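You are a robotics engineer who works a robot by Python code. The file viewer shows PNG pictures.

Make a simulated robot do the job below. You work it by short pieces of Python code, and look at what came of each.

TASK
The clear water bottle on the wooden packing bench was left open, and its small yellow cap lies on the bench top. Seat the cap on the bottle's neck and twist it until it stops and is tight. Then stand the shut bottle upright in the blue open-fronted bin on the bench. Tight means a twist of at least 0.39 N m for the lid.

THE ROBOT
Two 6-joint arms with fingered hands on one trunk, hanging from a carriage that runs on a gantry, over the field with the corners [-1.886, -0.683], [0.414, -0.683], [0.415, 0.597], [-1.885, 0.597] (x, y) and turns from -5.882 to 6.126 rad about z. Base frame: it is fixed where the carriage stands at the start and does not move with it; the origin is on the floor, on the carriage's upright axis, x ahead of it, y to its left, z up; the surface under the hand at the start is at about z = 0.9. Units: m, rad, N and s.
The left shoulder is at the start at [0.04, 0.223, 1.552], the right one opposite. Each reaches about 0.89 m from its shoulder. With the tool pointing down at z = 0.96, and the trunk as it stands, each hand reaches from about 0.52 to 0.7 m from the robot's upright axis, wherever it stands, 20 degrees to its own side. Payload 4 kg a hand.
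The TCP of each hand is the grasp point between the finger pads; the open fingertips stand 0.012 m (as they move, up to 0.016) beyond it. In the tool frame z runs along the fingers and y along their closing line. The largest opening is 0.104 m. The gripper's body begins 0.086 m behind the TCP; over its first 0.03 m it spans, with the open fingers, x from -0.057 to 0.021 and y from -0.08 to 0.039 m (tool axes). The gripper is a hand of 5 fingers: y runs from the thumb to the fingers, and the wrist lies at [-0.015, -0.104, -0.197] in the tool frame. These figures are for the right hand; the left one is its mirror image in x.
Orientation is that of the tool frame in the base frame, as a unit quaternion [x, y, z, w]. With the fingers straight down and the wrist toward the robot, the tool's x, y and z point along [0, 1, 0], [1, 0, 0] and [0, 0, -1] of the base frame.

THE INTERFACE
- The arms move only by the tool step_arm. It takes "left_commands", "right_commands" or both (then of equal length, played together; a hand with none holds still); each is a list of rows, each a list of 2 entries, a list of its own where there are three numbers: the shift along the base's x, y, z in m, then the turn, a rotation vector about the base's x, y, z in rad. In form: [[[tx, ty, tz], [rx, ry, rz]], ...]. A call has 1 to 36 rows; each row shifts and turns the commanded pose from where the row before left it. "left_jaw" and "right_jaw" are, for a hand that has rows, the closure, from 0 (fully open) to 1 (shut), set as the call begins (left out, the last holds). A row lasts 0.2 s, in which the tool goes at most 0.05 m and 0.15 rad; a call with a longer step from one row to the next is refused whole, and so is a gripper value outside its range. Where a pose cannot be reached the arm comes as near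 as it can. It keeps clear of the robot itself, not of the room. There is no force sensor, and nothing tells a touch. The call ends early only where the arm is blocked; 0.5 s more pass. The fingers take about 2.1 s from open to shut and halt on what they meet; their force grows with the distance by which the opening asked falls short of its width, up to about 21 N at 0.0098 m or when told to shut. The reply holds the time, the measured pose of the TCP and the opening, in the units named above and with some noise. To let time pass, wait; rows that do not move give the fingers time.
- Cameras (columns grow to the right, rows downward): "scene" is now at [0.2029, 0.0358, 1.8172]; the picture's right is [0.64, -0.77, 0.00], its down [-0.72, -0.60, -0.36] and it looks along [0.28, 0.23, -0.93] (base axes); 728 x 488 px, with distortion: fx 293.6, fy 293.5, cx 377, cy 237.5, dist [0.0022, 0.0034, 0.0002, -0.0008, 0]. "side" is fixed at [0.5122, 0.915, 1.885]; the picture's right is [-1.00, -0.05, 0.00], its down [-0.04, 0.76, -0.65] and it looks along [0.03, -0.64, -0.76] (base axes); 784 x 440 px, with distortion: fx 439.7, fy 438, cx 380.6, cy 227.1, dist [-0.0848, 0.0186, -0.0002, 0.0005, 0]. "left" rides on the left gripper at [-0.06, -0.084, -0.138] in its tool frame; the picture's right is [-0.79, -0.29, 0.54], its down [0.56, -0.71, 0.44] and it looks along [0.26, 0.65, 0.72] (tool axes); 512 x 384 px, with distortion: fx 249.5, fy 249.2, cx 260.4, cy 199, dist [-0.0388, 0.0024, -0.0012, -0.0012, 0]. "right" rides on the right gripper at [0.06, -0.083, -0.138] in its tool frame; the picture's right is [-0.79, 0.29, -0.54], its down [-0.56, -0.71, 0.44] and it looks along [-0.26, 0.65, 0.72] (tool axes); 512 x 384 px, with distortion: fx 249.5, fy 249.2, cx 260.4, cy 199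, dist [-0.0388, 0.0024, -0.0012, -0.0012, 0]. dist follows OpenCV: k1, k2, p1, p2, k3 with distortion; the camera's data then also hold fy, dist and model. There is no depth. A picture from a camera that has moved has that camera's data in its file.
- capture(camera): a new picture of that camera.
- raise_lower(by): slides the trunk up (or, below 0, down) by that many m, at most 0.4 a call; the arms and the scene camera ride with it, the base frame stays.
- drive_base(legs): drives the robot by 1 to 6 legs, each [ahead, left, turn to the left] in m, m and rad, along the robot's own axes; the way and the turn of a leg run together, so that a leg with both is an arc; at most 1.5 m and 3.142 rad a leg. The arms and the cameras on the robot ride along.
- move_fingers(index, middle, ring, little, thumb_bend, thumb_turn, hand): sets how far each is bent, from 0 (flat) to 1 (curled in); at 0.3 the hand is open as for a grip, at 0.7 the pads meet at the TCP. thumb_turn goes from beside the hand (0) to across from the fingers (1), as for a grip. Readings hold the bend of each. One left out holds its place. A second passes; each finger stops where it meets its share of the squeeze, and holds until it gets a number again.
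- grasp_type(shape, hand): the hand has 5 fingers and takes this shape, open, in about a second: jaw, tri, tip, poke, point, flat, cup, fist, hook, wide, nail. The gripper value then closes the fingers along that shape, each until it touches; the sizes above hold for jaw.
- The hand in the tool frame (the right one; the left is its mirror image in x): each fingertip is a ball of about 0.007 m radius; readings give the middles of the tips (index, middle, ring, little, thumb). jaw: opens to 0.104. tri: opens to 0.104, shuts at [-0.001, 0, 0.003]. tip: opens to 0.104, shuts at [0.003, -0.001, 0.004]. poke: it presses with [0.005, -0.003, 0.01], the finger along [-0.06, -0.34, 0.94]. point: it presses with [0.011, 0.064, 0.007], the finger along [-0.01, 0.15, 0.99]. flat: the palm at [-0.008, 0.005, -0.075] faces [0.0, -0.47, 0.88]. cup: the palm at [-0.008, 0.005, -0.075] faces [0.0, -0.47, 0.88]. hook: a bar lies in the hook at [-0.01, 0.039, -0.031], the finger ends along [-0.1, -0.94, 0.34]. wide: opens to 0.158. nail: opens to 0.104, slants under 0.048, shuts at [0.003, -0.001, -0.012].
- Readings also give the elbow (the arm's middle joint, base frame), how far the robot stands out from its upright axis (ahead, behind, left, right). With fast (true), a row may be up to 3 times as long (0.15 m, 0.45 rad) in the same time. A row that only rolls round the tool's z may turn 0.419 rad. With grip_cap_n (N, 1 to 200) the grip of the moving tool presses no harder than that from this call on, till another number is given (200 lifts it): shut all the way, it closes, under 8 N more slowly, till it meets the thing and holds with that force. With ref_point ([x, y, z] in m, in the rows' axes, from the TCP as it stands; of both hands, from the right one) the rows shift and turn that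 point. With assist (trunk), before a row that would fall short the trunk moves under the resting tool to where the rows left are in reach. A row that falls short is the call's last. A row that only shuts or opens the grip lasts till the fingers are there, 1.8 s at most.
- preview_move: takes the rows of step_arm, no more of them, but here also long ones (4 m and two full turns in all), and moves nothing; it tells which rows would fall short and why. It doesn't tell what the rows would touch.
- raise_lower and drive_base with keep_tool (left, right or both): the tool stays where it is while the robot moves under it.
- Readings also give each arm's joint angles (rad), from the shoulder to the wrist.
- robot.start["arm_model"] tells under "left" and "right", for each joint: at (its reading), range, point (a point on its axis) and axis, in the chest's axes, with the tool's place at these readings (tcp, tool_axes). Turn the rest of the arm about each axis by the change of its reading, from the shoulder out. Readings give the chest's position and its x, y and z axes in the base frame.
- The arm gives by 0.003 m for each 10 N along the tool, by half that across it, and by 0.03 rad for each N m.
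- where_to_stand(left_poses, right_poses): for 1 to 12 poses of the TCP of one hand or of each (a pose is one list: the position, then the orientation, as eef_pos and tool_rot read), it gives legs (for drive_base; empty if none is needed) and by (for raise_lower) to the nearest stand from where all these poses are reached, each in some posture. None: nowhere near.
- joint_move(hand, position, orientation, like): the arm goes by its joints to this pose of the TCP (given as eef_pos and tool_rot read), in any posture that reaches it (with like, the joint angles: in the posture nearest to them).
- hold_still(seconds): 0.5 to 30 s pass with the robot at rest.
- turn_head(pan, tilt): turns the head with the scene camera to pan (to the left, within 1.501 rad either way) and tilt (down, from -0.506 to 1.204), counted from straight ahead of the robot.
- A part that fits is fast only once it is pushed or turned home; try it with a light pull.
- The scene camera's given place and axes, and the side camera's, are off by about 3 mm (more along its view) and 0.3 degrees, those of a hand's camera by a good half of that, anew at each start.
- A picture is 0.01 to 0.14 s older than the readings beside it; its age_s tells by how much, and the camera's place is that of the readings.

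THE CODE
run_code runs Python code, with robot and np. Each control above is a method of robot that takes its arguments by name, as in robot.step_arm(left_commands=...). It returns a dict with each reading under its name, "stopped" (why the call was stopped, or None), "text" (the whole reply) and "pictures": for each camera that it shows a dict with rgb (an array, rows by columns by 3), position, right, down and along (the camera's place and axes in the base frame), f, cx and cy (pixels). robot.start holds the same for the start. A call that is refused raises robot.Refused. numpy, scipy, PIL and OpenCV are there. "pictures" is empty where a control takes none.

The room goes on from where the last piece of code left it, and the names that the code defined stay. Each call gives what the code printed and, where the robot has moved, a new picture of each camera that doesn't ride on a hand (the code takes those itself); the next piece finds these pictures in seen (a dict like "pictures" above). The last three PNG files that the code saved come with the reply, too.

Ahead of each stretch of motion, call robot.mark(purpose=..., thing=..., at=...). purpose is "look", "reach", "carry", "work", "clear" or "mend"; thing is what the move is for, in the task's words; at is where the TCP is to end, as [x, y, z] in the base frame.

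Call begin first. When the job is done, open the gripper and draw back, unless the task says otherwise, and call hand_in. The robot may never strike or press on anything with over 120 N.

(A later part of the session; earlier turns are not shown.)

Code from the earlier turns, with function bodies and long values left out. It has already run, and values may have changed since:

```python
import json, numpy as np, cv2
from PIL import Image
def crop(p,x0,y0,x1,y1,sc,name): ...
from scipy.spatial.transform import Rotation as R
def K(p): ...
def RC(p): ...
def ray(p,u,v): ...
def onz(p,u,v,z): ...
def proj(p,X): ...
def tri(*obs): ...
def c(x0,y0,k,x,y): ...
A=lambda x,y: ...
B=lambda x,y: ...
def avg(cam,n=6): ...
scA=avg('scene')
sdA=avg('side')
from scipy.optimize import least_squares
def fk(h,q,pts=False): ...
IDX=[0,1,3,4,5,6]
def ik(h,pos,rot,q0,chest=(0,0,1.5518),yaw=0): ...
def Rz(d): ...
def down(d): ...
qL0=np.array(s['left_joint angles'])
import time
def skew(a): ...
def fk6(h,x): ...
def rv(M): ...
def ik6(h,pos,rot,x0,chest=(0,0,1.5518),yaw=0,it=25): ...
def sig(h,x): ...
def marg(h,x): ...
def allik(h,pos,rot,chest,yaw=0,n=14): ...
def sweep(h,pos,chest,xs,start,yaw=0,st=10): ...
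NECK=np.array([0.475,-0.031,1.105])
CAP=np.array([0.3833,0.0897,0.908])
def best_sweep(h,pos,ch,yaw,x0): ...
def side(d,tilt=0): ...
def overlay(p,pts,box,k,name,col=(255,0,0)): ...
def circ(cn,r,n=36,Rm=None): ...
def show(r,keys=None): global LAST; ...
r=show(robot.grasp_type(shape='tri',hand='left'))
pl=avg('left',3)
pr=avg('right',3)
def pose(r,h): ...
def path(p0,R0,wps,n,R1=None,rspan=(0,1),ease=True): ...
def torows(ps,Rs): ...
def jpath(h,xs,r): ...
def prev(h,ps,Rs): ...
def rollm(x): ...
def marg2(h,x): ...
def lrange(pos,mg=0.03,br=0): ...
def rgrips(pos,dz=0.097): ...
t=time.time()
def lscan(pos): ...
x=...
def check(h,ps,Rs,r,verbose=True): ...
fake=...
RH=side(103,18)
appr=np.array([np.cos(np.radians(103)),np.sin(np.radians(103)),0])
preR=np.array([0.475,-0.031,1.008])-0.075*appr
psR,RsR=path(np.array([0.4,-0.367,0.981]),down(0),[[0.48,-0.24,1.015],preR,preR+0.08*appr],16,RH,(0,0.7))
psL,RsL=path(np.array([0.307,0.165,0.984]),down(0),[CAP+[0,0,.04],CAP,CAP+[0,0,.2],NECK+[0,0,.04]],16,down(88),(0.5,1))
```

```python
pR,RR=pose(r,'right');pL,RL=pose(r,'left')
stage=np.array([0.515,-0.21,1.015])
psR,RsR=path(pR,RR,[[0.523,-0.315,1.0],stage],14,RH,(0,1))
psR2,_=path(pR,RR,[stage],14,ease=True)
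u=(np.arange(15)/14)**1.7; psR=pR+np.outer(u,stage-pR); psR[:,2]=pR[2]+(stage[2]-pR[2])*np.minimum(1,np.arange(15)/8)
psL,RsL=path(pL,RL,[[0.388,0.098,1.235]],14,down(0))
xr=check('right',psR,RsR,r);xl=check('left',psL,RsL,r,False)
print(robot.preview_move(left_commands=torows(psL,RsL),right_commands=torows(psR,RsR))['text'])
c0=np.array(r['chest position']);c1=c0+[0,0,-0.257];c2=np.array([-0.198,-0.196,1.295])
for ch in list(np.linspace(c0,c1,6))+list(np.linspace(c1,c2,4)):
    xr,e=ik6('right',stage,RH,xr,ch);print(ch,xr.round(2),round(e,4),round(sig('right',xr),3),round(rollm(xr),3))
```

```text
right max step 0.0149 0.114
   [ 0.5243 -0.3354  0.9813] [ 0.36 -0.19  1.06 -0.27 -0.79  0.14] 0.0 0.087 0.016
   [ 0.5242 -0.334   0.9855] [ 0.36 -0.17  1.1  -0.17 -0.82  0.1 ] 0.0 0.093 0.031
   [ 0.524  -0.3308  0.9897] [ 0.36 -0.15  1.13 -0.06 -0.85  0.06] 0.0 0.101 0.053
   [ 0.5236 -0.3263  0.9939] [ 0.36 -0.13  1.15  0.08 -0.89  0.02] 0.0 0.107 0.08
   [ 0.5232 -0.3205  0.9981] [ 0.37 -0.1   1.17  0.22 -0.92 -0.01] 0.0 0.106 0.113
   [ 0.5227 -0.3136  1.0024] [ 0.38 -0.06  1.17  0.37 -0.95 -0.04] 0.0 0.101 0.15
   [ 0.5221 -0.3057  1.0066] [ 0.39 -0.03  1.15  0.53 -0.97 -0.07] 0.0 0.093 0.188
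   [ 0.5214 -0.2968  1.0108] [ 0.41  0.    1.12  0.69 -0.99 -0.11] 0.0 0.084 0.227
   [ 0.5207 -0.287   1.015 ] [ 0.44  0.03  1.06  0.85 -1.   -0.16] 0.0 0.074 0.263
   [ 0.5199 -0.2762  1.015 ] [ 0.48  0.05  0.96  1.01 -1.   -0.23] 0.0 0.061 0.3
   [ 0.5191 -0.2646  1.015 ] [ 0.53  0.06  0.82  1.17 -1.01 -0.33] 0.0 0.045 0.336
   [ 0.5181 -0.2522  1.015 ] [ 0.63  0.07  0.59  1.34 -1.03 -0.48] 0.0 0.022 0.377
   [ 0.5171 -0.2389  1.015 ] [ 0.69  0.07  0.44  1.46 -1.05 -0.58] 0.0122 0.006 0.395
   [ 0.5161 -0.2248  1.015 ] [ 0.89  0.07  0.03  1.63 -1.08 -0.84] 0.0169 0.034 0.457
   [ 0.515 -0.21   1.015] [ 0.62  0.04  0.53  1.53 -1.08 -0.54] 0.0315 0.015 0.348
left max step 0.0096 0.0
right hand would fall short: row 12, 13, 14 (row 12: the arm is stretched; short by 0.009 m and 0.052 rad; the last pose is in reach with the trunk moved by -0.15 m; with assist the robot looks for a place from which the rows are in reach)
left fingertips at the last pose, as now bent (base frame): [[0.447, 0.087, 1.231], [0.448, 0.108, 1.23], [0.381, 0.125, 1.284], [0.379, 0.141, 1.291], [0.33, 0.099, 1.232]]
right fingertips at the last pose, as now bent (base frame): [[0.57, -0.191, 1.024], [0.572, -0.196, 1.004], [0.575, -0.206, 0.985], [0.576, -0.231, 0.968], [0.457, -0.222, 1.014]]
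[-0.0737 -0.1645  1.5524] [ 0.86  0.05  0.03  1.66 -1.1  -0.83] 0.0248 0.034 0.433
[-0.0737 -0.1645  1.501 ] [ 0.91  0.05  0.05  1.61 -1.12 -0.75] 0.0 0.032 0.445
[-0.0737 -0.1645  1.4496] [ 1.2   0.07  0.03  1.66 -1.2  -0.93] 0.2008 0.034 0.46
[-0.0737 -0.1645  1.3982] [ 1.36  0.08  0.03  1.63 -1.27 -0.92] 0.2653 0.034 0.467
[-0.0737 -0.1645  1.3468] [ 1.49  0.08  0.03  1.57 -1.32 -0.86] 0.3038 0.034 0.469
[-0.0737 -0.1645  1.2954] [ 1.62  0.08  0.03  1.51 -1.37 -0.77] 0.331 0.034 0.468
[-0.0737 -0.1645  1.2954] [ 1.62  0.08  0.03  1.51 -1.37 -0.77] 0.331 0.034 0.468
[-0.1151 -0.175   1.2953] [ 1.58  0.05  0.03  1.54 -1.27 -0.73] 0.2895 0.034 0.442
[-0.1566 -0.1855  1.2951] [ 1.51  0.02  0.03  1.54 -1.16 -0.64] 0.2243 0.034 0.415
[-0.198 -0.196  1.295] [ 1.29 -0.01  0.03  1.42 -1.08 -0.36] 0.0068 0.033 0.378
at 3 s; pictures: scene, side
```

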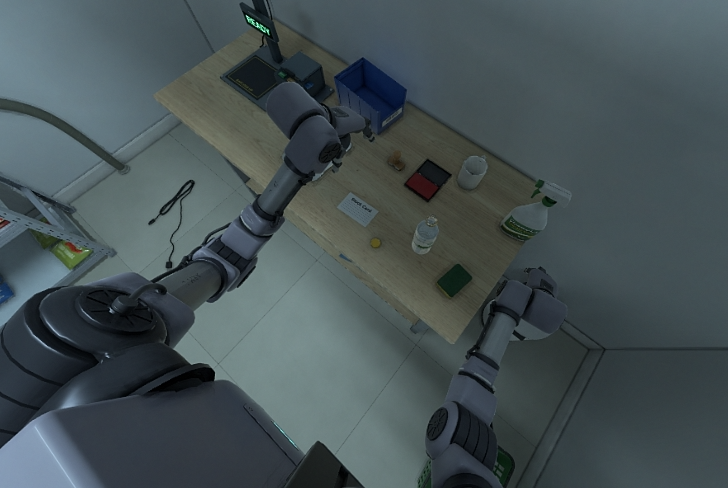

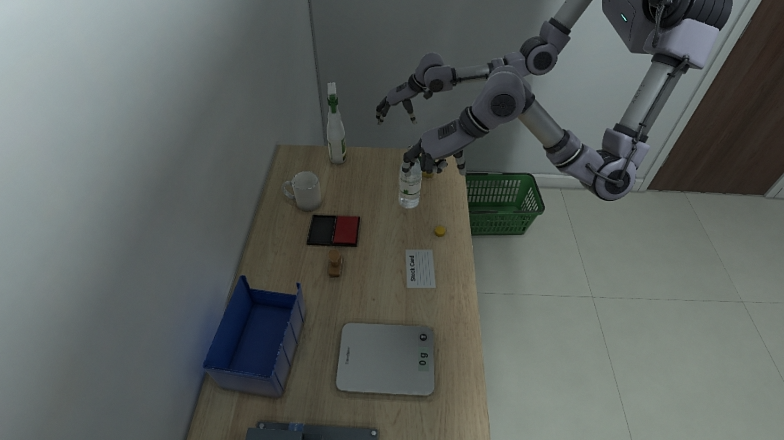

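```python
stage=np.array([0.505,-0.255,1.015]);Rst=R.from_rotvec(0.62*rv(RH@RR.T)).as_matrix()@RR
psR,RsR=path(pR,RR,[[0.518,-0.31,1.003],stage],9,Rst,(0,1))
psL,RsL=path(pL,RL,[[0.388,0.098,1.235]],9,down(0))
xr=check('right',psR,RsR,r);xl=check('left',psL,RsL,r,False)
print(robot.preview_move(left_commands=torows(psL,RsL),right_commands=torows(psR,RsR))['text'])
for ch in list(np.linspace(c0,c1,6))+list(np.linspace(c1,c2,4)):
    xr,e=ik6('right',stage,Rst,xr,ch);print(ch,xr.round(2),round(e,4),round(sig('right',xr),3),round(rollm(xr),3))
for ch in np.linspace(c1,c2,4):
    xl,e=ik6('left',[0.388,0.098,0.978],down(0),xl,ch);print(ch,xl.round(2),round(e,4),round(sig('left',xl),3),round(rollm(xl),3))
```

```text
right max step 0.0122 0.11
   [ 0.5243 -0.3354  0.9813] [ 0.36 -0.19  1.06 -0.27 -0.79  0.14] 0.0 0.087 0.016
   [ 0.5231 -0.3308  0.9866] [ 0.35 -0.18  1.1  -0.18 -0.82  0.1 ] 0.0 0.094 0.024
   [ 0.5215 -0.3241  0.9935] [ 0.35 -0.16  1.15 -0.05 -0.87  0.06] 0.0 0.103 0.038
   [ 0.5193 -0.3155  1.0002] [ 0.35 -0.14  1.2   0.08 -0.92  0.02] 0.0 0.11 0.059
   [ 0.5169 -0.3054  1.0048] [ 0.35 -0.12  1.22  0.23 -0.95 -0.  ] 0.0 0.109 0.085
   [ 0.5142 -0.2942  1.0086] [ 0.35 -0.09  1.22  0.37 -0.98 -0.03] 0.0 0.104 0.113
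   [ 0.5115 -0.2827  1.0117] [ 0.36 -0.07  1.21  0.51 -0.99 -0.05] 0.0 0.097 0.139
   [ 0.5089 -0.2717  1.0138] [ 0.36 -0.05  1.19  0.64 -1.   -0.08] 0.0 0.091 0.162
   [ 0.5066 -0.2621  1.0148] [ 0.37 -0.03  1.16  0.75 -1.   -0.11] 0.0 0.084 0.18
   [ 0.505 -0.255  1.015] [ 0.38 -0.02  1.13  0.83 -1.   -0.13] 0.0 0.079 0.193
left max step 0.015 0.0
every row is in reach
left fingertips at the last pose, as now bent (base frame): [[0.447, 0.087, 1.231], [0.448, 0.108, 1.23], [0.381, 0.124, 1.284], [0.379, 0.14, 1.291], [0.33, 0.098, 1.232]]
right fingertips at the last pose, as now bent (base frame): [[0.561, -0.237, 1.018], [0.564, -0.251, 1.003], [0.566, -0.269, 0.991], [0.566, -0.299, 0.987], [0.446, -0.262, 1.015]]
[-0.0737 -0.1645  1.5524] [ 0.38 -0.02  1.12  0.83 -1.   -0.13] 0.0 0.079 0.192
[-0.0737 -0.1645  1.501 ] [ 0.35 -0.03  1.34  0.75 -1.12  0.01] 0.0 0.098 0.168
[-0.0737 -0.1645  1.4496] [ 0.34 -0.04  1.5   0.69 -1.24  0.12] 0.0 0.11 0.157
[-0.0737 -0.1645  1.3982] [ 0.36 -0.05  1.63  0.66 -1.36  0.22] 0.0 0.117 0.157
[-0.0737 -0.1645  1.3468] [ 0.4  -0.06  1.73  0.64 -1.47  0.31] 0.0 0.118 0.165
[-0.0737 -0.1645  1.2954] [ 0.46 -0.06  1.81  0.63 -1.59  0.4 ] 0.0 0.115 0.184
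[-0.0737 -0.1645  1.2954] [ 0.46 -0.06  1.81  0.63 -1.59  0.4 ] 0.0 0.115 0.184
[-0.1151 -0.175   1.2953] [ 0.57 -0.08  1.63  0.61 -1.52  0.36] 0.0 0.122 0.205
[-0.1566 -0.1855  1.2951] [ 0.69 -0.09  1.41  0.6  -1.44  0.31] 0.0 0.114 0.231
[-0.198 -0.196  1.295] [ 0.83 -0.1   1.16  0.61 -1.33  0.26] 0.0 0.092 0.267
[-0.0737 -0.1645  1.2954] [ 0.19 -0.05  2.24 -0.04 -1.78 -0.03] 0.0 0.072 0.148
[-0.1151 -0.175   1.2953] [ 0.28  0.01  2.1   0.01 -1.73  0.01] 0.0 0.084 0.204
[-0.1566 -0.1855  1.2951] [ 0.37  0.05  1.95  0.05 -1.68  0.02] 0.0 0.098 0.261
[-0.198 -0.196  1.295] [ 0.47  0.08  1.79  0.08 -1.61  0.02] 0.0 0.113 0.326
at 3 s; pictures: scene, side
```

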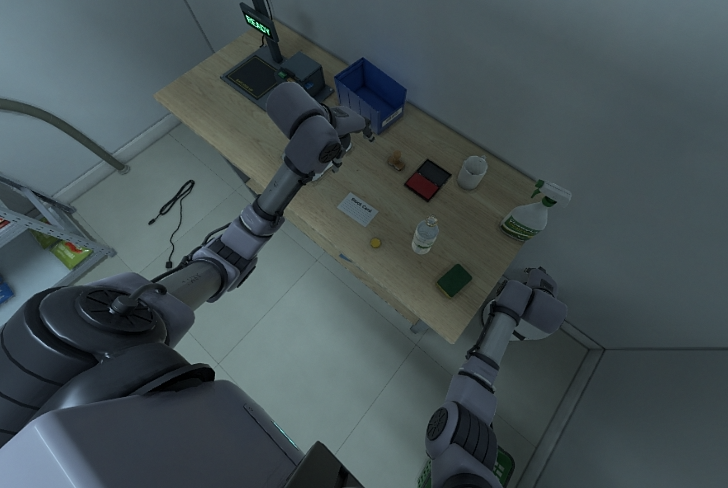

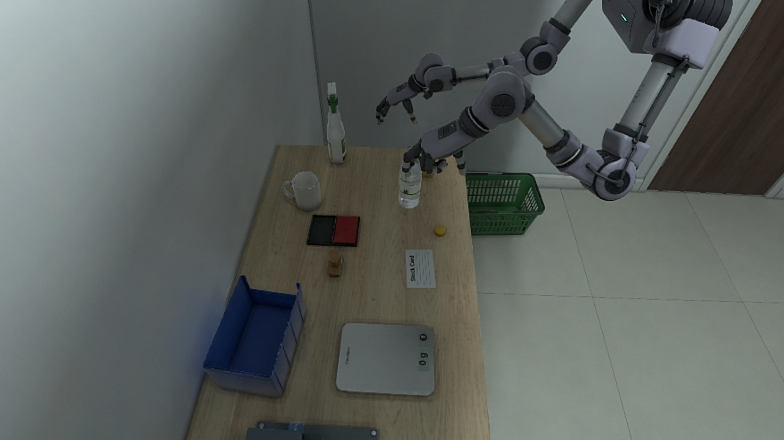

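```python
PIC={}
PIC['l0']=pl;PIC['r0']=pr;PIC['sc1']=avg('scene',4);PIC['sd1']=avg('side',4)
robot.mark(purpose='reach',thing='yellow cap (left hand) and water bottle (right hand)',at=[0.388,0.098,0.978])
r=show(robot.step_arm(left_commands=torows(psL,RsL),right_commands=torows(psR,RsR),left_jaw=0.45))
print(r['left_fingertips'])
PIC['l1']=avg('left',4);PIC['r1']=avg('right',4)
if r['stopped'] is None:
    r=show(robot.raise_lower(by=1.295-r['chest position'][2],keep_tool='right'))
PIC['l2']=avg('left',4);PIC['r2']=avg('right',4)
crop(PIC['l1'],0,0,512,384,2,'a.png');crop(PIC['l2'],0,0,512,384,2,'b.png');crop(PIC['r2'],0,0,512,384,2,'c.png')
```

```text
t 4.9 stopped None
left [0.3896 0.0969 1.2331] [ 0.708  0.706  0.    -0.001] w 0.0571 q [ 0.188 -0.042  2.234 -0.038 -1.777 -0.026]
right [ 0.5042 -0.2559  1.0161] [ 0.609  0.696  0.238 -0.297] w 0.1039 q [ 0.387 -0.023  1.122  0.833 -1.005 -0.14 ]
chest [-0.0737, -0.1644, 1.5524] [-0.0757, -0.1625, -0.001]
[[-0.0089, 0.0356, 0.0037], [0.01, 0.0357, 0.004], [0.0259, -0.0062, -0.0548], [0.0426, -0.0106, -0.0617], [0.0004, -0.0376, 0.0029]]
t 9.3 stopped None
left [0.389  0.0964 0.9779] [ 0.708  0.706  0.    -0.001] w 0.0571 q [ 0.185 -0.042  2.234 -0.038 -1.773 -0.026]
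right [ 0.504  -0.2564  1.0161] [ 0.609  0.696  0.236 -0.297] w 0.1039 q [ 0.466 -0.063  1.808  0.635 -1.583  0.391]
chest [-0.0743, -0.1653, 1.2962] [-0.0757, -0.1626, -0.001]
at 9 s; pictures: scene, side, a.png, b.png, c.png
```

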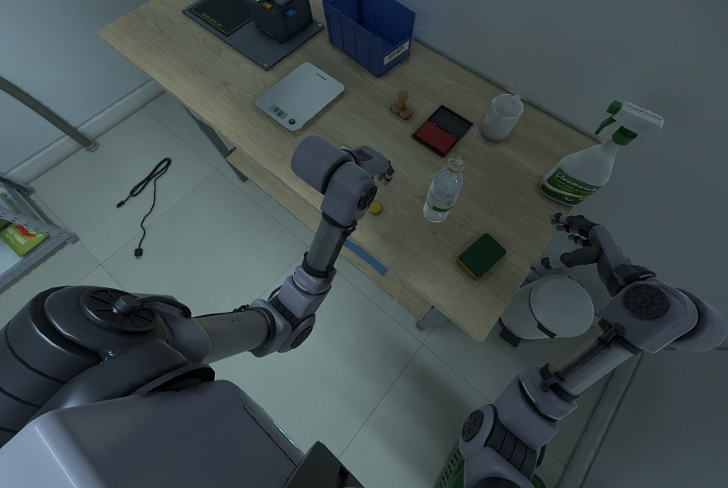

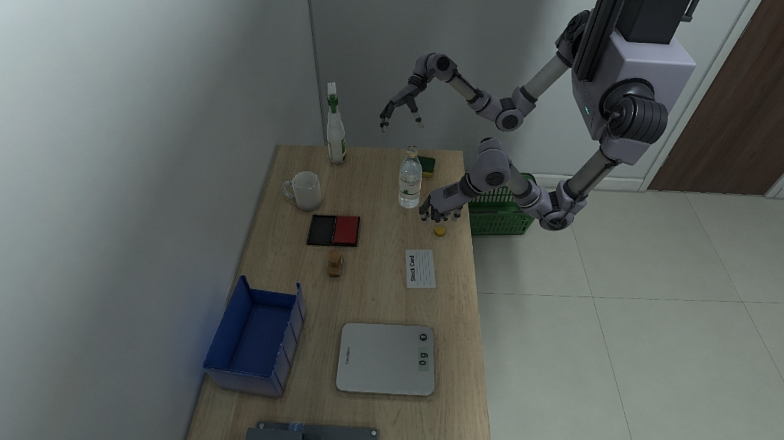

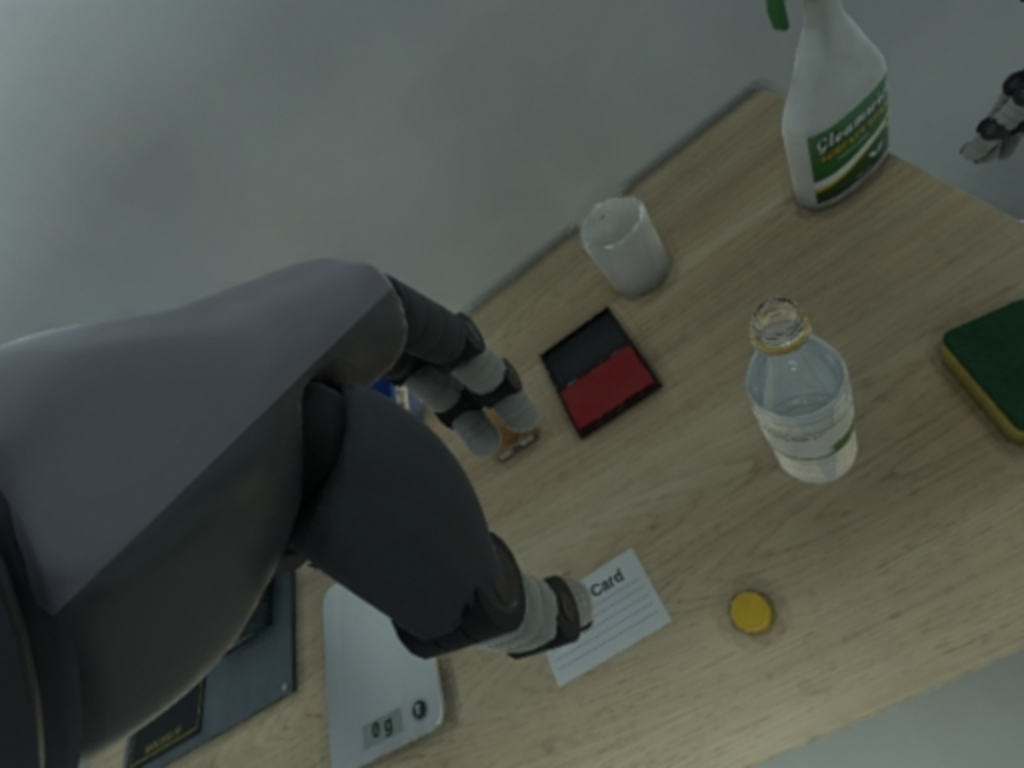

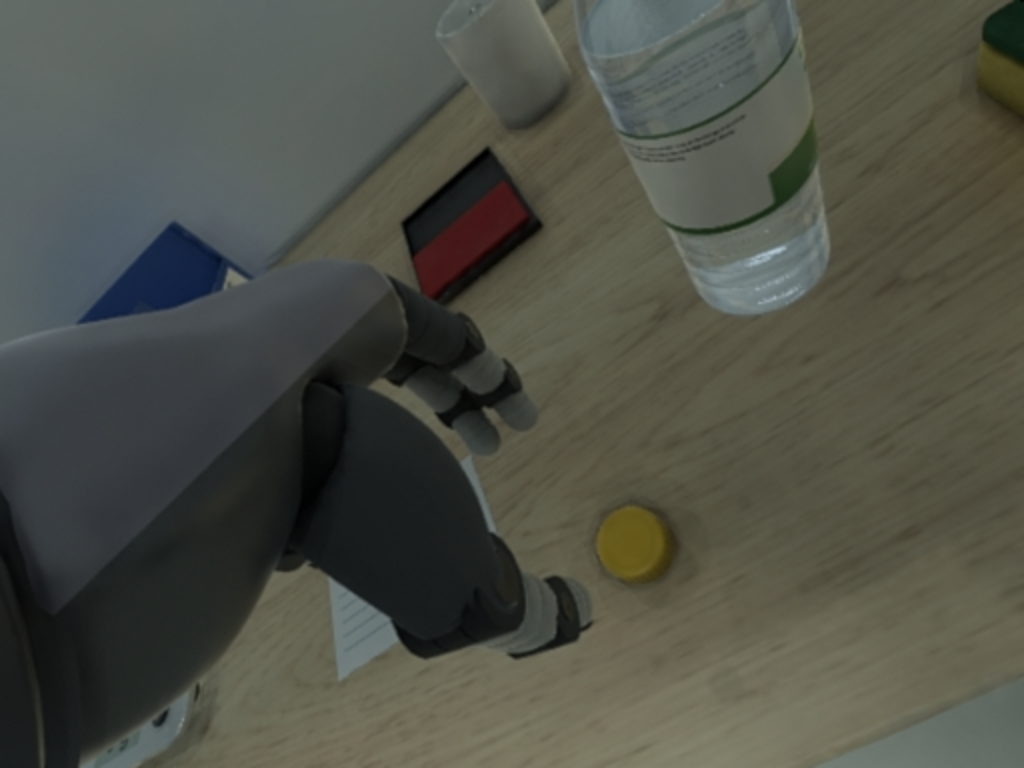

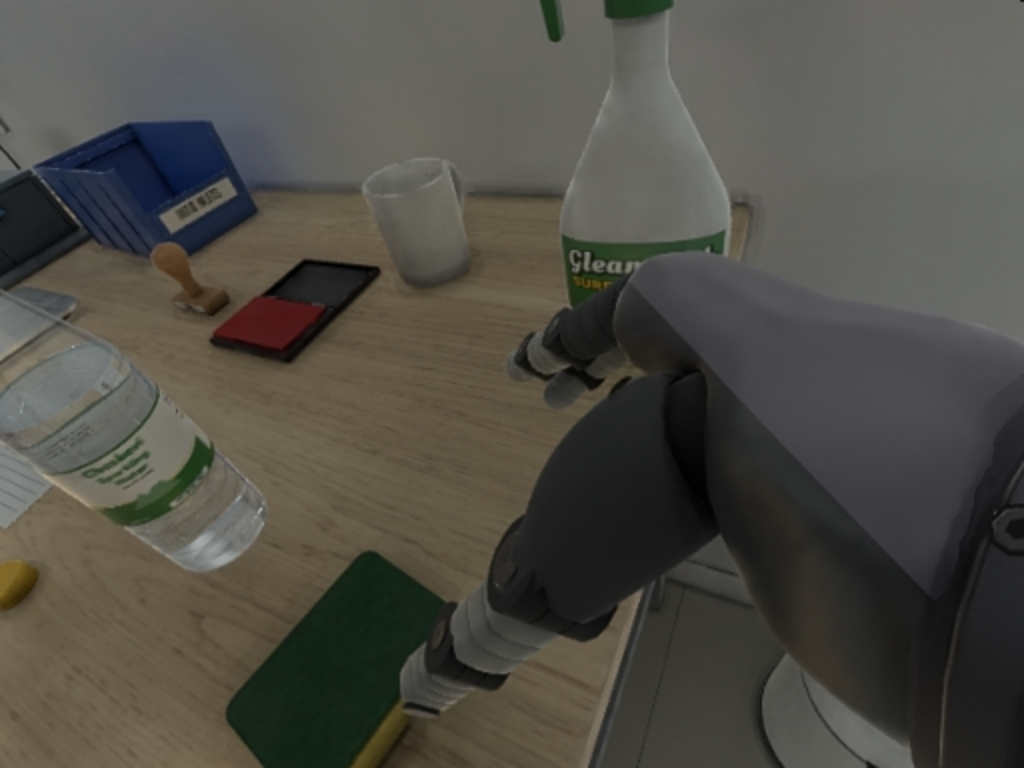

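```python
PIC['sc2']=avg('scene',4);PIC['sd2']=avg('side',4)
ch=np.array(r['chest position'])
r=show(robot.drive_base(legs=[[-0.198-ch[0],-0.196-ch[1],0]],keep_tool='both'))
PIC['l3']=avg('left',6);PIC['r3']=avg('right',6);PIC['sc3']=avg('scene',6)
crop(PIC['l3'],285,240,350,305,14,'a.png');crop(PIC['l1'],355,135,455,325,6,'b.png');crop(PIC['sc3'],330,90,490,220,6,'c.png')
```

```text
t 12.6 stopped None
left [0.3923 0.0976 0.9775] [ 0.708  0.706  0.    -0.001] w 0.0571 q [ 0.469  0.075  1.778  0.073 -1.602  0.016]
right [ 0.5079 -0.2548  1.0159] [ 0.609  0.696  0.236 -0.297] w 0.1039 q [ 0.831 -0.099  1.154  0.618 -1.328  0.246]
chest [-0.1954, -0.194, 1.2966] [-0.1914, -0.1901, -0.002]
at 13 s; pictures: scene, side, a.png, b.png, c.png
```

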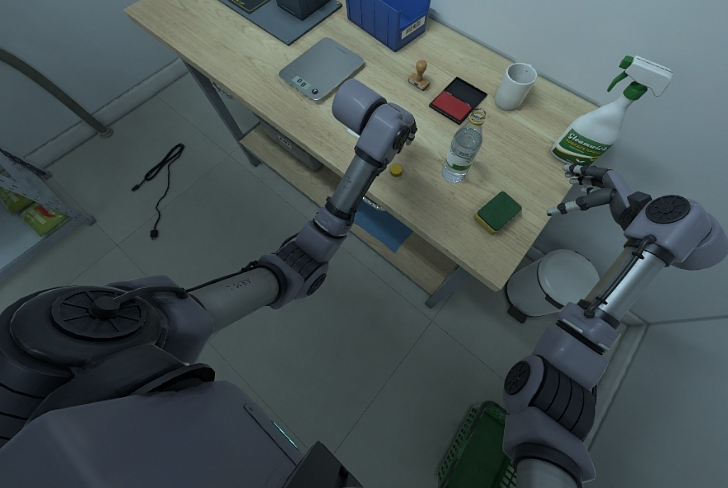

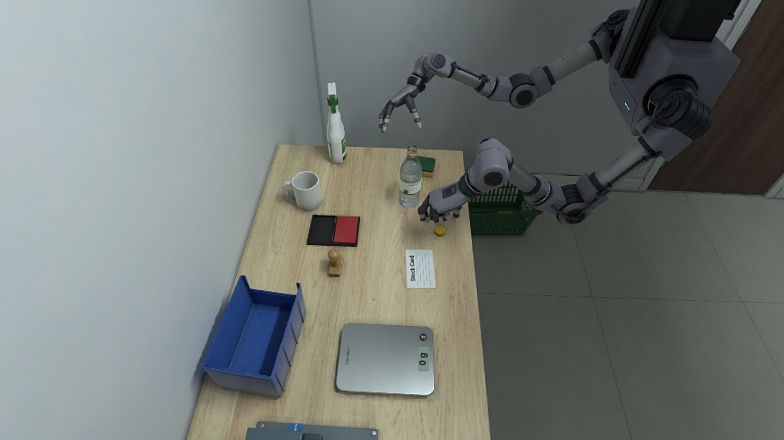

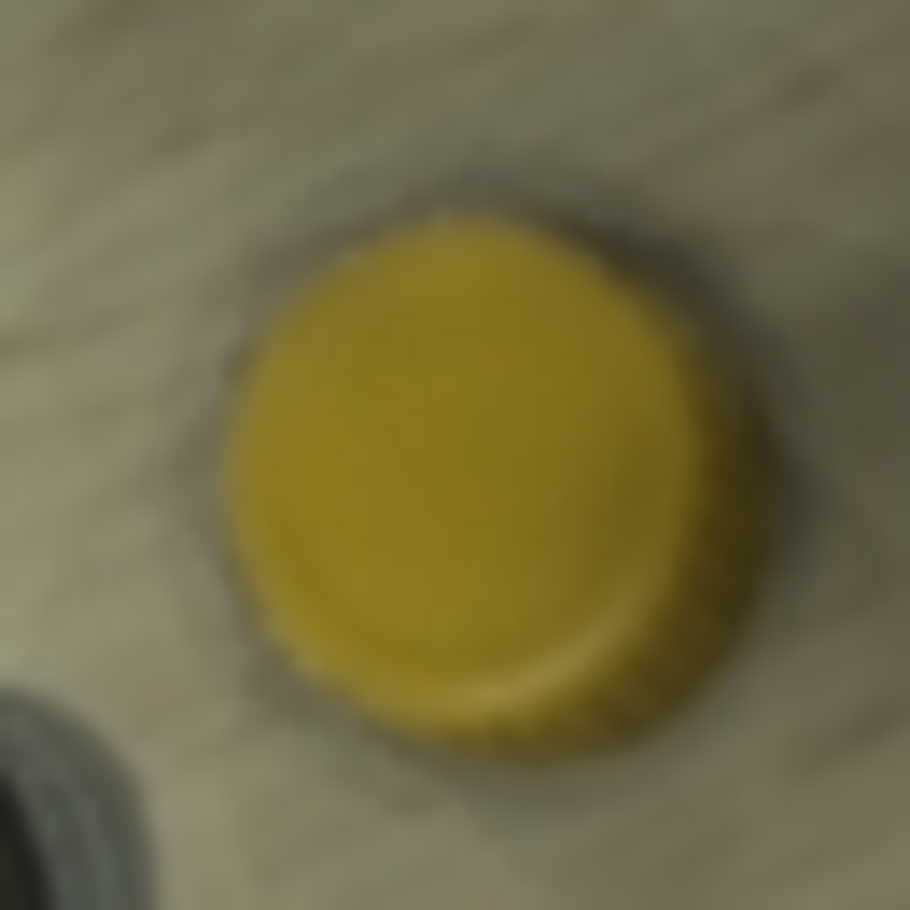

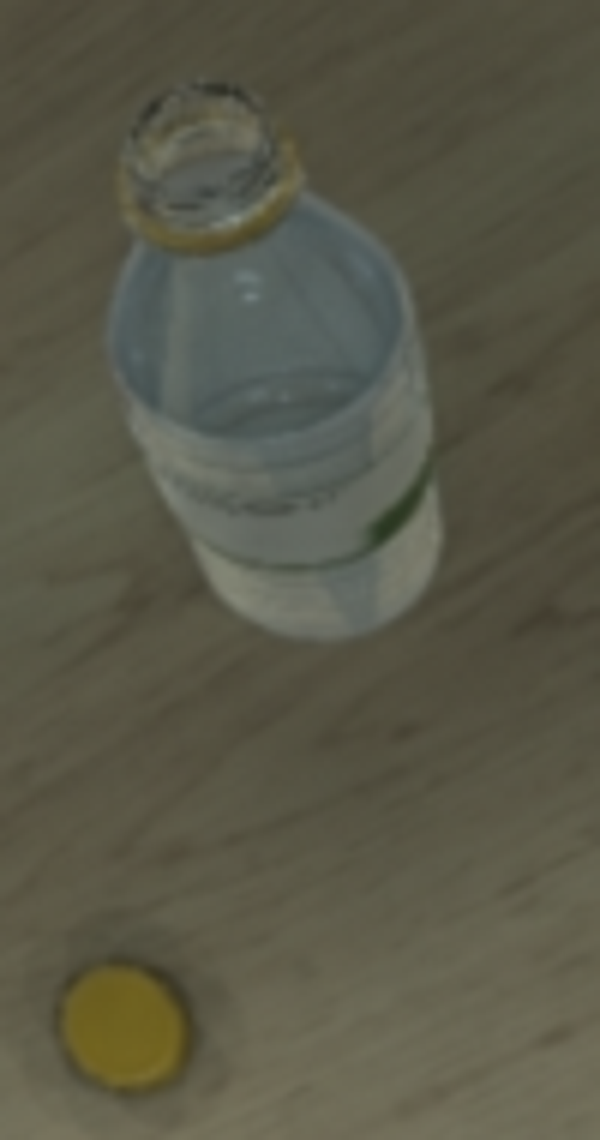

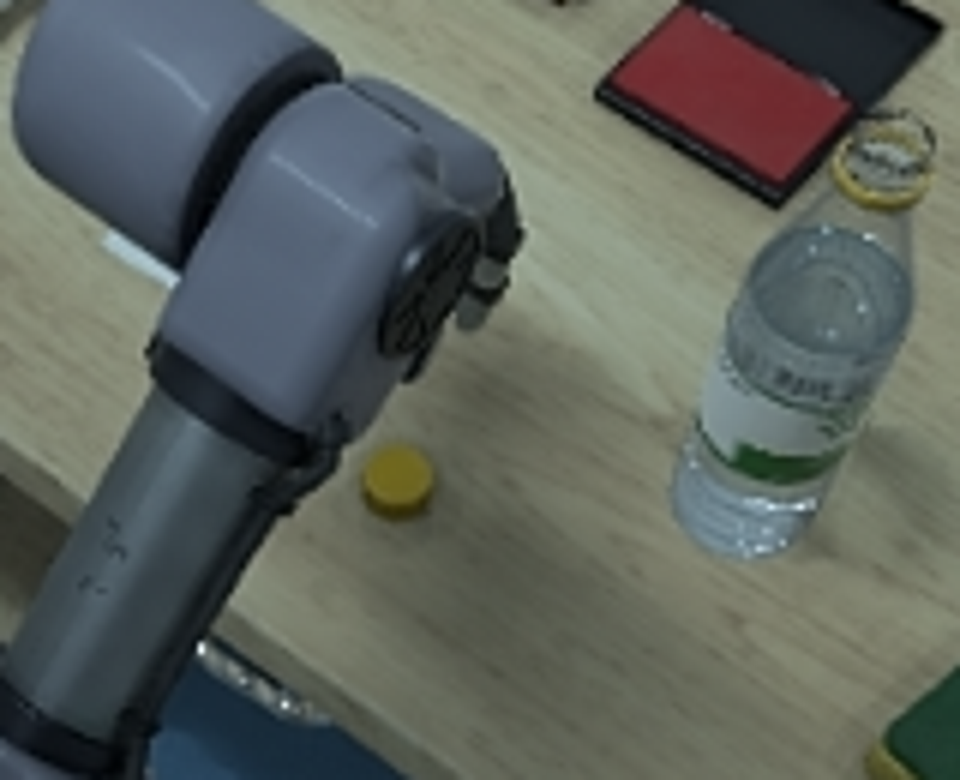

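```python
def avg(cam,n=6):
    ps=[robot.capture(camera=cam)['pictures'][cam] for _ in range(n)]
    p=dict(ps[-1]); p['rgb']=np.mean([q['rgb'] for q in ps],0)
    p['position']=np.mean([q['position'] for q in ps],0)
    U,_,Vt=np.linalg.svd(np.mean([RC(q) for q in ps],0));M=U@Vt;p['right'],p['down'],p['along']=M
    return p
from scipy.ndimage import map_coordinates,gaussian_filter
def yel(p):
    a=np.asarray(p['rgb'],float);return ((a[...,0]+a[...,1])/2-a[...,2])/((a[...,0]+a[...,1])/2+8)
def contour(p,cn,rad,n=40):
    u0=proj(p,cn)[0];px=rad*p['f']/((np.array(cn)-p['position'])@p['along']);Y=yel(p);out=[]
    for a in np.linspace(0,2*np.pi,n,endpoint=False):
        t=np.linspace(0.2*px,1.7*px+2,80);U=u0[0]+t*np.cos(a);V=u0[1]+t*np.sin(a)
        if U.min()<0 or U.max()>Y.shape[1]-1: continue
        v=map_coordinates(Y,[V,U],order=1);th=(v[:15].mean()+v[-10:].mean())/2
        k=np.where(v<th)[0]
        if len(k)==0 or k[0]==0: continue
        k=k[0];f=(v[k-1]-th)/(v[k-1]-v[k]);tt=t[k-1]+f*(t[1]-t[0]);out.append([u0[0]+tt*np.cos(a),u0[1]+tt*np.sin(a)])
    return np.array(out)
def hulld(P2,pts):
    H=cv2.convexHull(P2.astype(np.float32),returnPoints=False)[:,0];Q=P2[H];E=np.roll(Q,-1,0)-Q;L=np.linalg.norm(E,axis=1);ok=L>1e-6;Q=Q[ok];N=np.c_[E[ok,1],-E[ok,0]]/L[ok,None]
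    N*=np.sign(((Q-Q.mean(0))*N).sum(1))[:,None]
    return ((pts[:,None,:]-Q[None])*N[None]).sum(2).max(1)
def capmodel(x,y,z,rr,hh,Rm=np.eye(3)):
    b=np.array([x,y,z]);up=Rm[:,2]
    return np.vstack([circ(b,rr,48,Rm),circ(b+up*(hh-0.001),rr,48,Rm),circ(b+up*hh,rr-0.001,48,Rm)])
PIC['sc0']=scA;PIC['sd0']=sdA
CT={k:contour(PIC[k],[.3833,.0897,.903],.0165) for k in('l0','l1','l2','l3','sc0','sc1','sc3','sd0','sd1','sd2')}
def fitcap(keys):
    f=lambda v:np.concatenate([hulld(proj(PIC[k],capmodel(*v)),CT[k]) for k in keys])
    o=least_squares(f,[.3833,.0897,.897,.0155,.012],x_scale=1e-3,diff_step=None,loss='soft_l1',f_scale=.3);return o.x,np.sqrt(np.mean(o.fun**2))
for ks in(['l0','l1','l2','l3'],['l1','l3'],['sc0','sc1','sc3','sd0','sd1','sd2'],list(CT)):print(ks,fitcap(ks))
# bench height by plane sweep
def ortho(p,z,x0,x1,y0,y1,st=.001):
    X,Y=np.meshgrid(np.arange(x0,x1,st),np.arange(y0,y1,st));uv=proj(p,np.c_[X.ravel(),Y.ravel(),np.full(X.size,z)])
    g=np.asarray(p['rgb'],float).mean(2);im=map_coordinates(g,[uv[:,1],uv[:,0]],order=1).reshape(X.shape);return gaussian_filter(im,1.5)-gaussian_filter(im,6)
for a,b in(('l1','l2'),('l0','l2'),('l2','r2')):
    box=(.33,.43,-.03,.05) if b!='r2' else(.37,.43,-.10,.0)
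    sc_=[(round(float(np.corrcoef(ortho(PIC[a],z,*box).ravel(),ortho(PIC[b],z,*box).ravel())[0,1]),3),round(float(z),4)) for z in np.arange(.885,.912,.001)]
    print(a,b,sorted(sc_)[-3:])
```

```text
['l0', 'l1', 'l2', 'l3'] (array([0.3875, 0.0885, 0.8999, 0.0155, 0.0123]), np.float64(0.3668968664281053))
['l1', 'l3'] (array([0.3882, 0.089 , 0.8979, 0.0156, 0.0119]), np.float64(0.2077995736236094))
['sc0', 'sc1', 'sc3', 'sd0', 'sd1', 'sd2'] (array([0.3841, 0.0899, 0.8956, 0.0155, 0.0122]), np.float64(0.2623577188547279))
['l0', 'l1', 'l2', 'l3', 'sc0', 'sc1', 'sc3', 'sd0', 'sd1', 'sd2'] (array([0.3878, 0.089 , 0.8977, 0.0154, 0.0128]), np.float64(0.8834069029026259))
l1 l2 [(0.751, 0.901), (0.754, 0.9), (0.76, 0.899)]
l0 l2 [(0.049, 0.898), (0.05, 0.899), (0.051, 0.9)]
l2 r2 [(0.155, 0.904), (0.156, 0.906), (0.167, 0.905)]
at 13 s; pictures: none, as the robot has not moved
```

```python
def sphere_outline(p,cn,rr,n=40):
    d=np.array(cn)-p['position'];d/=np.linalg.norm(d);a=np.cross(d,[0,0,1.]);a/=np.linalg.norm(a);return circ(cn,rr,n,np.c_[a,np.cross(d,a),d])
def tips(r,h):
    p,Rm=pose(r,h);return p+np.array(r[h+'_fingertips'])@Rm.T
rr_=robot.capture(camera='left');print(rr_.keys())
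print(r['left_fingertips'],r['right_fingertips'])
for h,k,box,nm in(('left','l3',(200,170,320,330),'a.png'),('right','r3',(185,160,305,370),'b.png')):
    T=tips(r,h);overlay(PIC[k],np.vstack([sphere_outline(PIC[k],T[i],.007) for i in(0,1,4)]),box,6,nm)
    p,Rm=pose(r,h);print(h,Rm.T@(PIC[k]['position']-p),RC(PIC[k])@Rm)
```

```text
dict_keys(['stopped', 'text', 'taken', 'pictures'])
[[-0.0089, 0.0356, 0.0037], [0.01, 0.0357, 0.004], [0.0259, -0.0062, -0.0548], [0.0426, -0.0106, -0.0617], [0.0004, -0.0376, 0.0029]] [[0.0115, 0.0581, 0.0029], [-0.01, 0.0587, 0.0037], [-0.0313, 0.0594, -0.0005], [-0.055, 0.0546, -0.0184], [-0.0004, -0.0593, 0.0026]]
left [-0.0602 -0.083  -0.1392] [[-0.7891 -0.2888  0.5421]
 [ 0.5584 -0.705   0.4373]
 [ 0.2559  0.6477  0.7176]]
right [ 0.0613 -0.0829 -0.1379] [[-0.7892  0.2862 -0.5434]
 [-0.5574 -0.7052  0.438 ]
 [-0.2579  0.6486  0.7161]]
at 13 s; pictures: a.png, b.png
```

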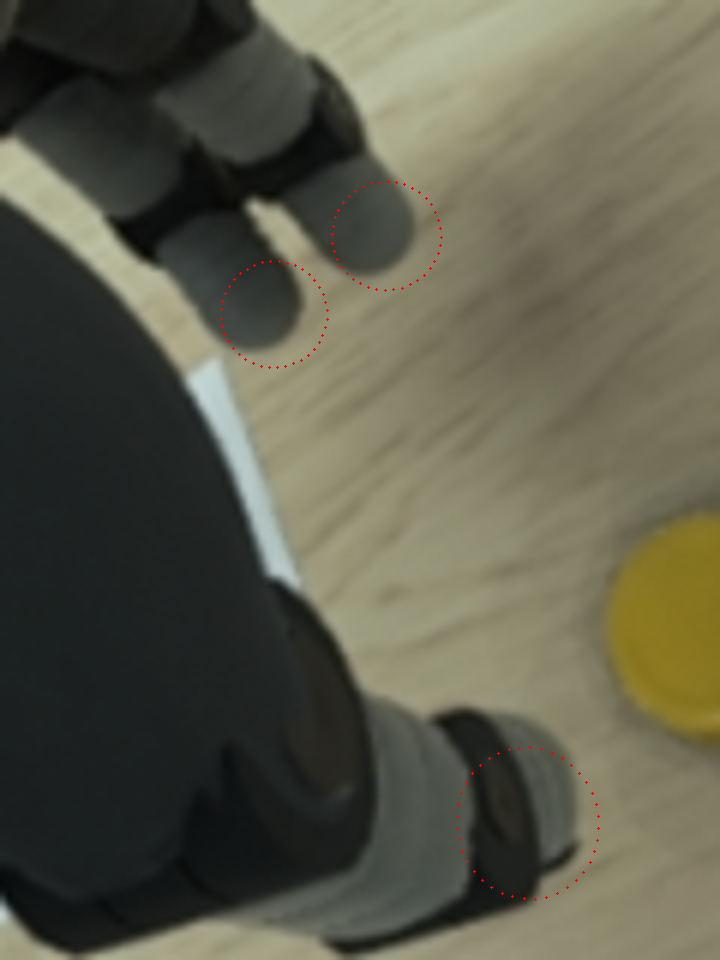

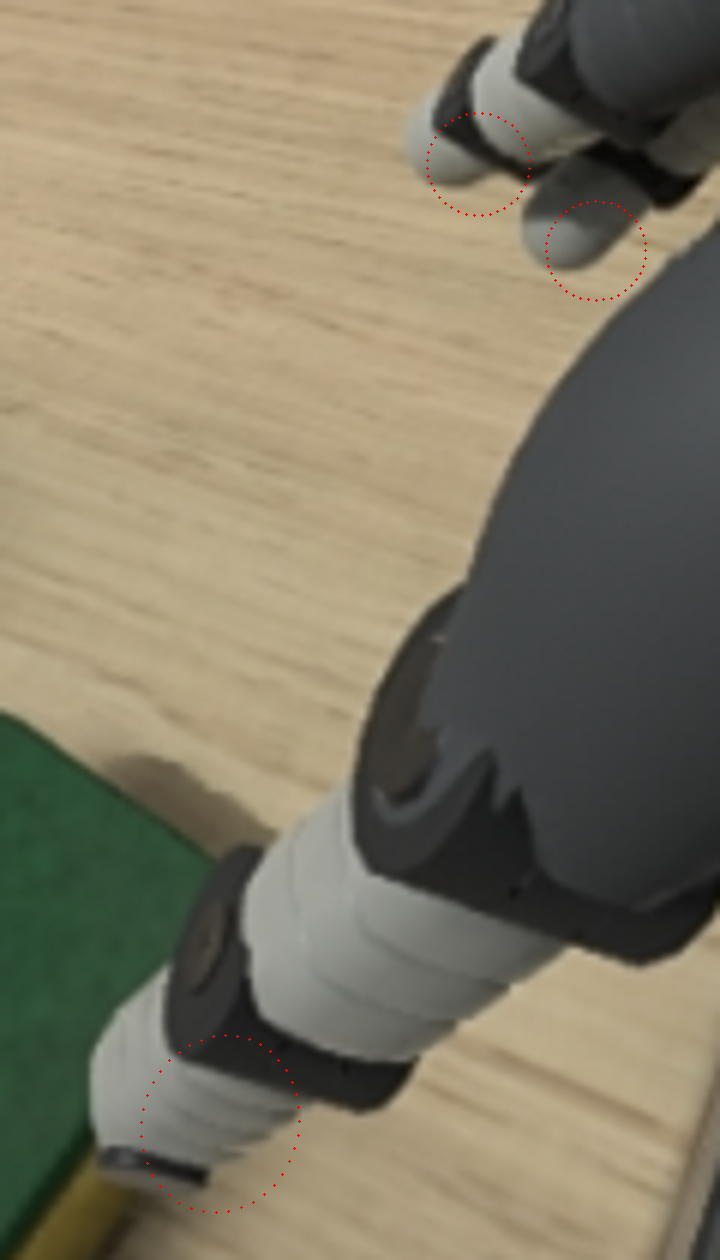

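```python
pR,RR=pose(r,'right');pL,RL=pose(r,'left')
BOT=np.array([0.4762,-0.0318])
preR=np.r_[BOT,1.005]-0.07*appr
psR,RsR=path(pR,RR,[preR-0.06*appr+[0,0,0.006],preR],9,RH,(0,0.75))
psL,RsL=path(pL,RL,[[0.3862,0.0895,0.95],[0.3855,0.0885,0.93]],9,down(0))
check('right',psR,RsR,r);check('left',psL,RsL,r,False)
pv=robot.preview_move(left_commands=torows(psL,RsL),right_commands=torows(psR,RsR))['text'];print(pv)
CMD={}
if pv.startswith('every row'):
    robot.mark(purpose='reach',thing='yellow cap (left hand) and water bottle (right hand)',at=[0.3855,0.0885,0.93])
    r=show(robot.step_arm(left_commands=torows(psL,RsL),right_commands=torows(psR,RsR),left_jaw=0.53))
    CMD={'left':(psL[-1],RsL[-1]),'right':(psR[-1],RsR[-1])}
    PIC['l4']=avg('left',6);PIC['r4']=avg('right',6);r4=r
    crop(PIC['l4'],0,0,512,384,2,'a.png');crop(PIC['r4'],0,0,512,384,2,'b.png')
```

```text
right max step 0.0215 0.09
   [ 0.5079 -0.2548  1.0159] [ 0.83 -0.09  1.16  0.62 -1.33  0.25] 0.0 0.092 0.275
   [ 0.5079 -0.2432  1.0156] [ 0.83 -0.1   1.14  0.66 -1.31  0.25] 0.0 0.089 0.27
   [ 0.5077 -0.2272  1.015 ] [ 0.83 -0.11  1.11  0.72 -1.28  0.25] 0.0 0.084 0.262
   [ 0.5073 -0.208   1.0141] [ 0.83 -0.12  1.07  0.79 -1.24  0.24] 0.0 0.078 0.253
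   [ 0.5067 -0.187   1.0129] [ 0.84 -0.13  1.01  0.87 -1.19  0.22] 0.0 0.07 0.244
   [ 0.5058 -0.1656  1.0115] [ 0.85 -0.14  0.94  0.97 -1.14  0.18] 0.0 0.061 0.237
   [ 0.504  -0.1449  1.0099] [ 0.87 -0.15  0.85  1.07 -1.1   0.12] 0.0 0.05 0.232
   [ 0.4999 -0.1263  1.0081] [ 0.87 -0.17  0.83  1.09 -1.07  0.11] 0.0 0.048 0.206
   [ 0.4954 -0.111   1.0063] [ 0.86 -0.2   0.84  1.06 -1.05  0.12] 0.0 0.049 0.173
   [ 0.4919 -0.1     1.005 ] [ 0.85 -0.22  0.85  1.04 -1.04  0.12] 0.0 0.05 0.15
left max step 0.0067 0.0
every row is in reach
left fingertips at the last pose, as now bent (base frame): [[0.421, 0.08, 0.926], [0.421, 0.099, 0.926], [0.378, 0.115, 0.985], [0.375, 0.131, 0.991], [0.348, 0.089, 0.927]]
right fingertips at the last pose, as now bent (base frame): [[0.547, -0.081, 1.015], [0.549, -0.086, 0.994], [0.551, -0.096, 0.976], [0.553, -0.121, 0.958], [0.434, -0.112, 1.004]]
t 14.8 stopped None
left [0.3852 0.0884 0.931 ] [ 0.708  0.706  0.    -0.001] w 0.0496 q [ 0.387  0.044  1.742  0.042 -1.484  0.007]
right [ 0.4914 -0.0996  1.0054] [ 0.503  0.632  0.367 -0.462] w 0.1039 q [ 0.85  -0.227  0.843  1.047 -1.044  0.122]
chest [-0.1956, -0.194, 1.2966] [-0.1915, -0.1901, -0.002]
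at 15 s; pictures: scene, side, a.png, b.png
```

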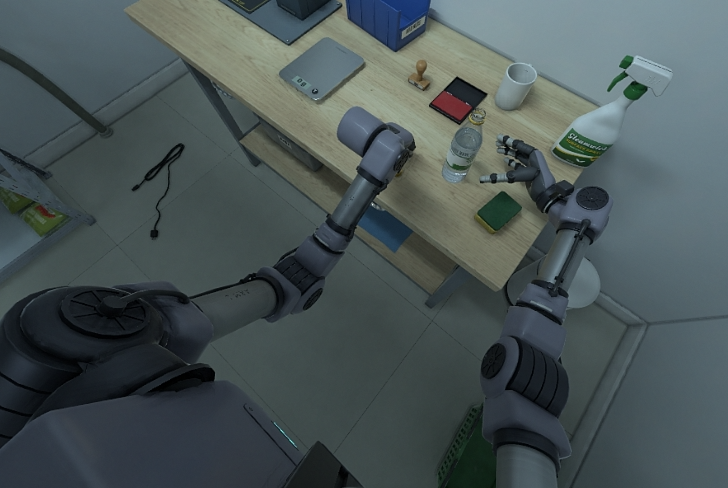

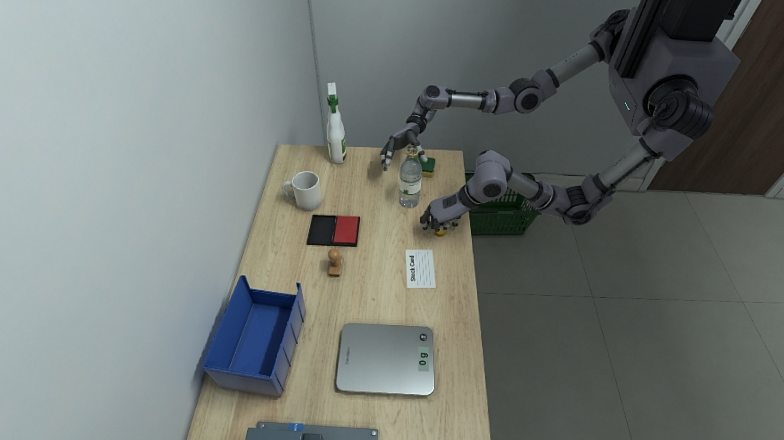

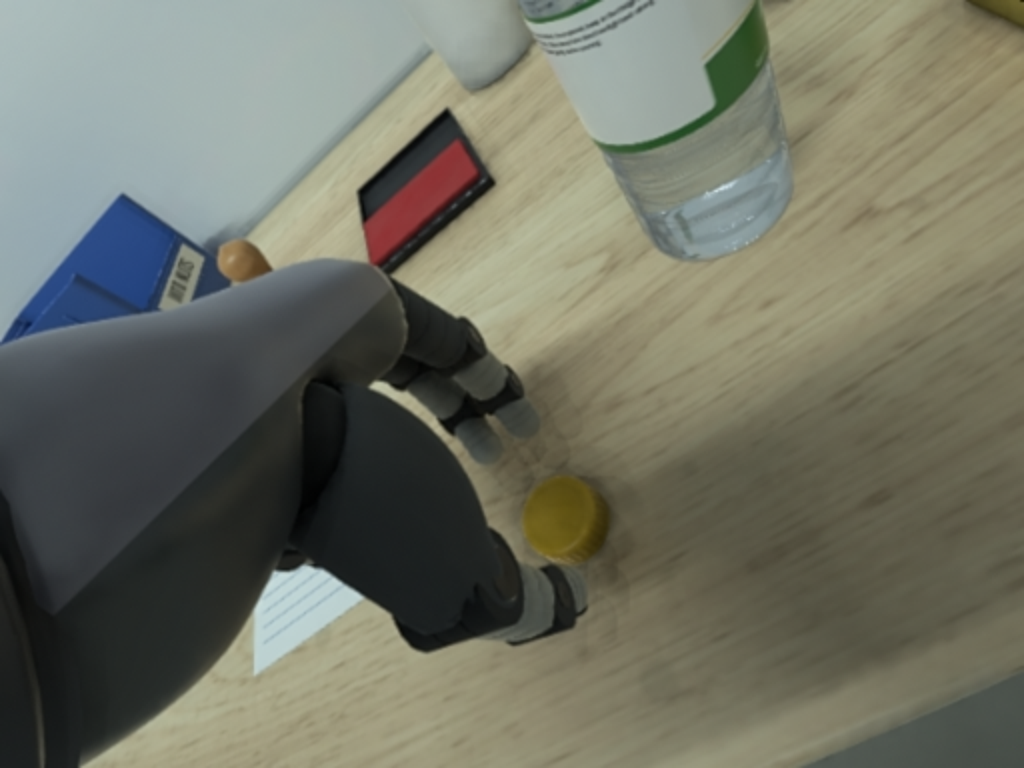

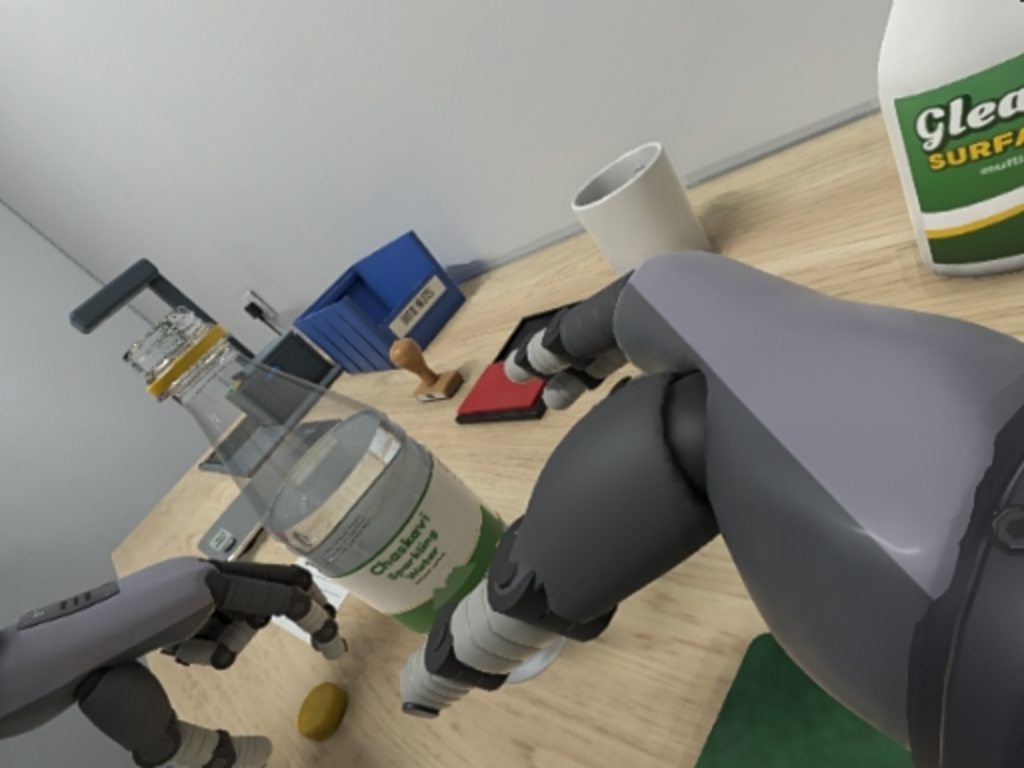

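```python
def vcam(p,target,fpx,w,h,up=(0,0,1.)):
    o=np.array(p['position'],float);a=np.array(target)-o;a/=np.linalg.norm(a);rt=np.cross(a,up);rt/=np.linalg.norm(rt);dn=np.cross(a,rt)
    U,V=np.meshgrid(np.arange(w)-w/2,np.arange(h)-h/2);D=a+U[...,None]/fpx*rt+V[...,None]/fpx*dn
    uv=proj(p,o+D.reshape(-1,3)).reshape(h,w,2).astype(np.float32)
    im=cv2.remap(np.asarray(p['rgb'],np.float32),uv[...,0],uv[...,1],cv2.INTER_CUBIC)
    return dict(rgb=im,position=o,right=rt,down=dn,along=a,f=fpx,fy=fpx,cx=w/2,cy=h/2,dist=np.zeros(5))
def vshow(p,target,span,name,pts=None,w=900,h=900,gain=1):
    v=vcam(p,target,w*np.linalg.norm(np.array(target)-p['position'])/span,w,h);im=(v['rgb']*gain).clip(0,255).astype(np.uint8)
    if pts is not None:
        for u,vv in proj(v,pts): cv2.circle(im,(int(round(u)),int(round(vv))),1,(255,0,0),-1)
    Image.fromarray(im).save(name);return v
pts=np.vstack([circ([*BOT,z],r_) for z,r_ in((.898,.032),(.96,.032),(1.0,.032),(1.035,.032),(1.092,.016),(1.107,.0135))])
v1=vshow(PIC['r4'],[*BOT,1.01],.24,'a.png',pts,w=1000,h=1000)
v2=vshow(PIC['r4'],[*BOT,1.098],.06,'b.png')
v3=vshow(PIC['l3'],[*BOT,0.96],.16,'c.png',pts)
```

```text
at 15 s; pictures: a.png, b.png, c.png
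```

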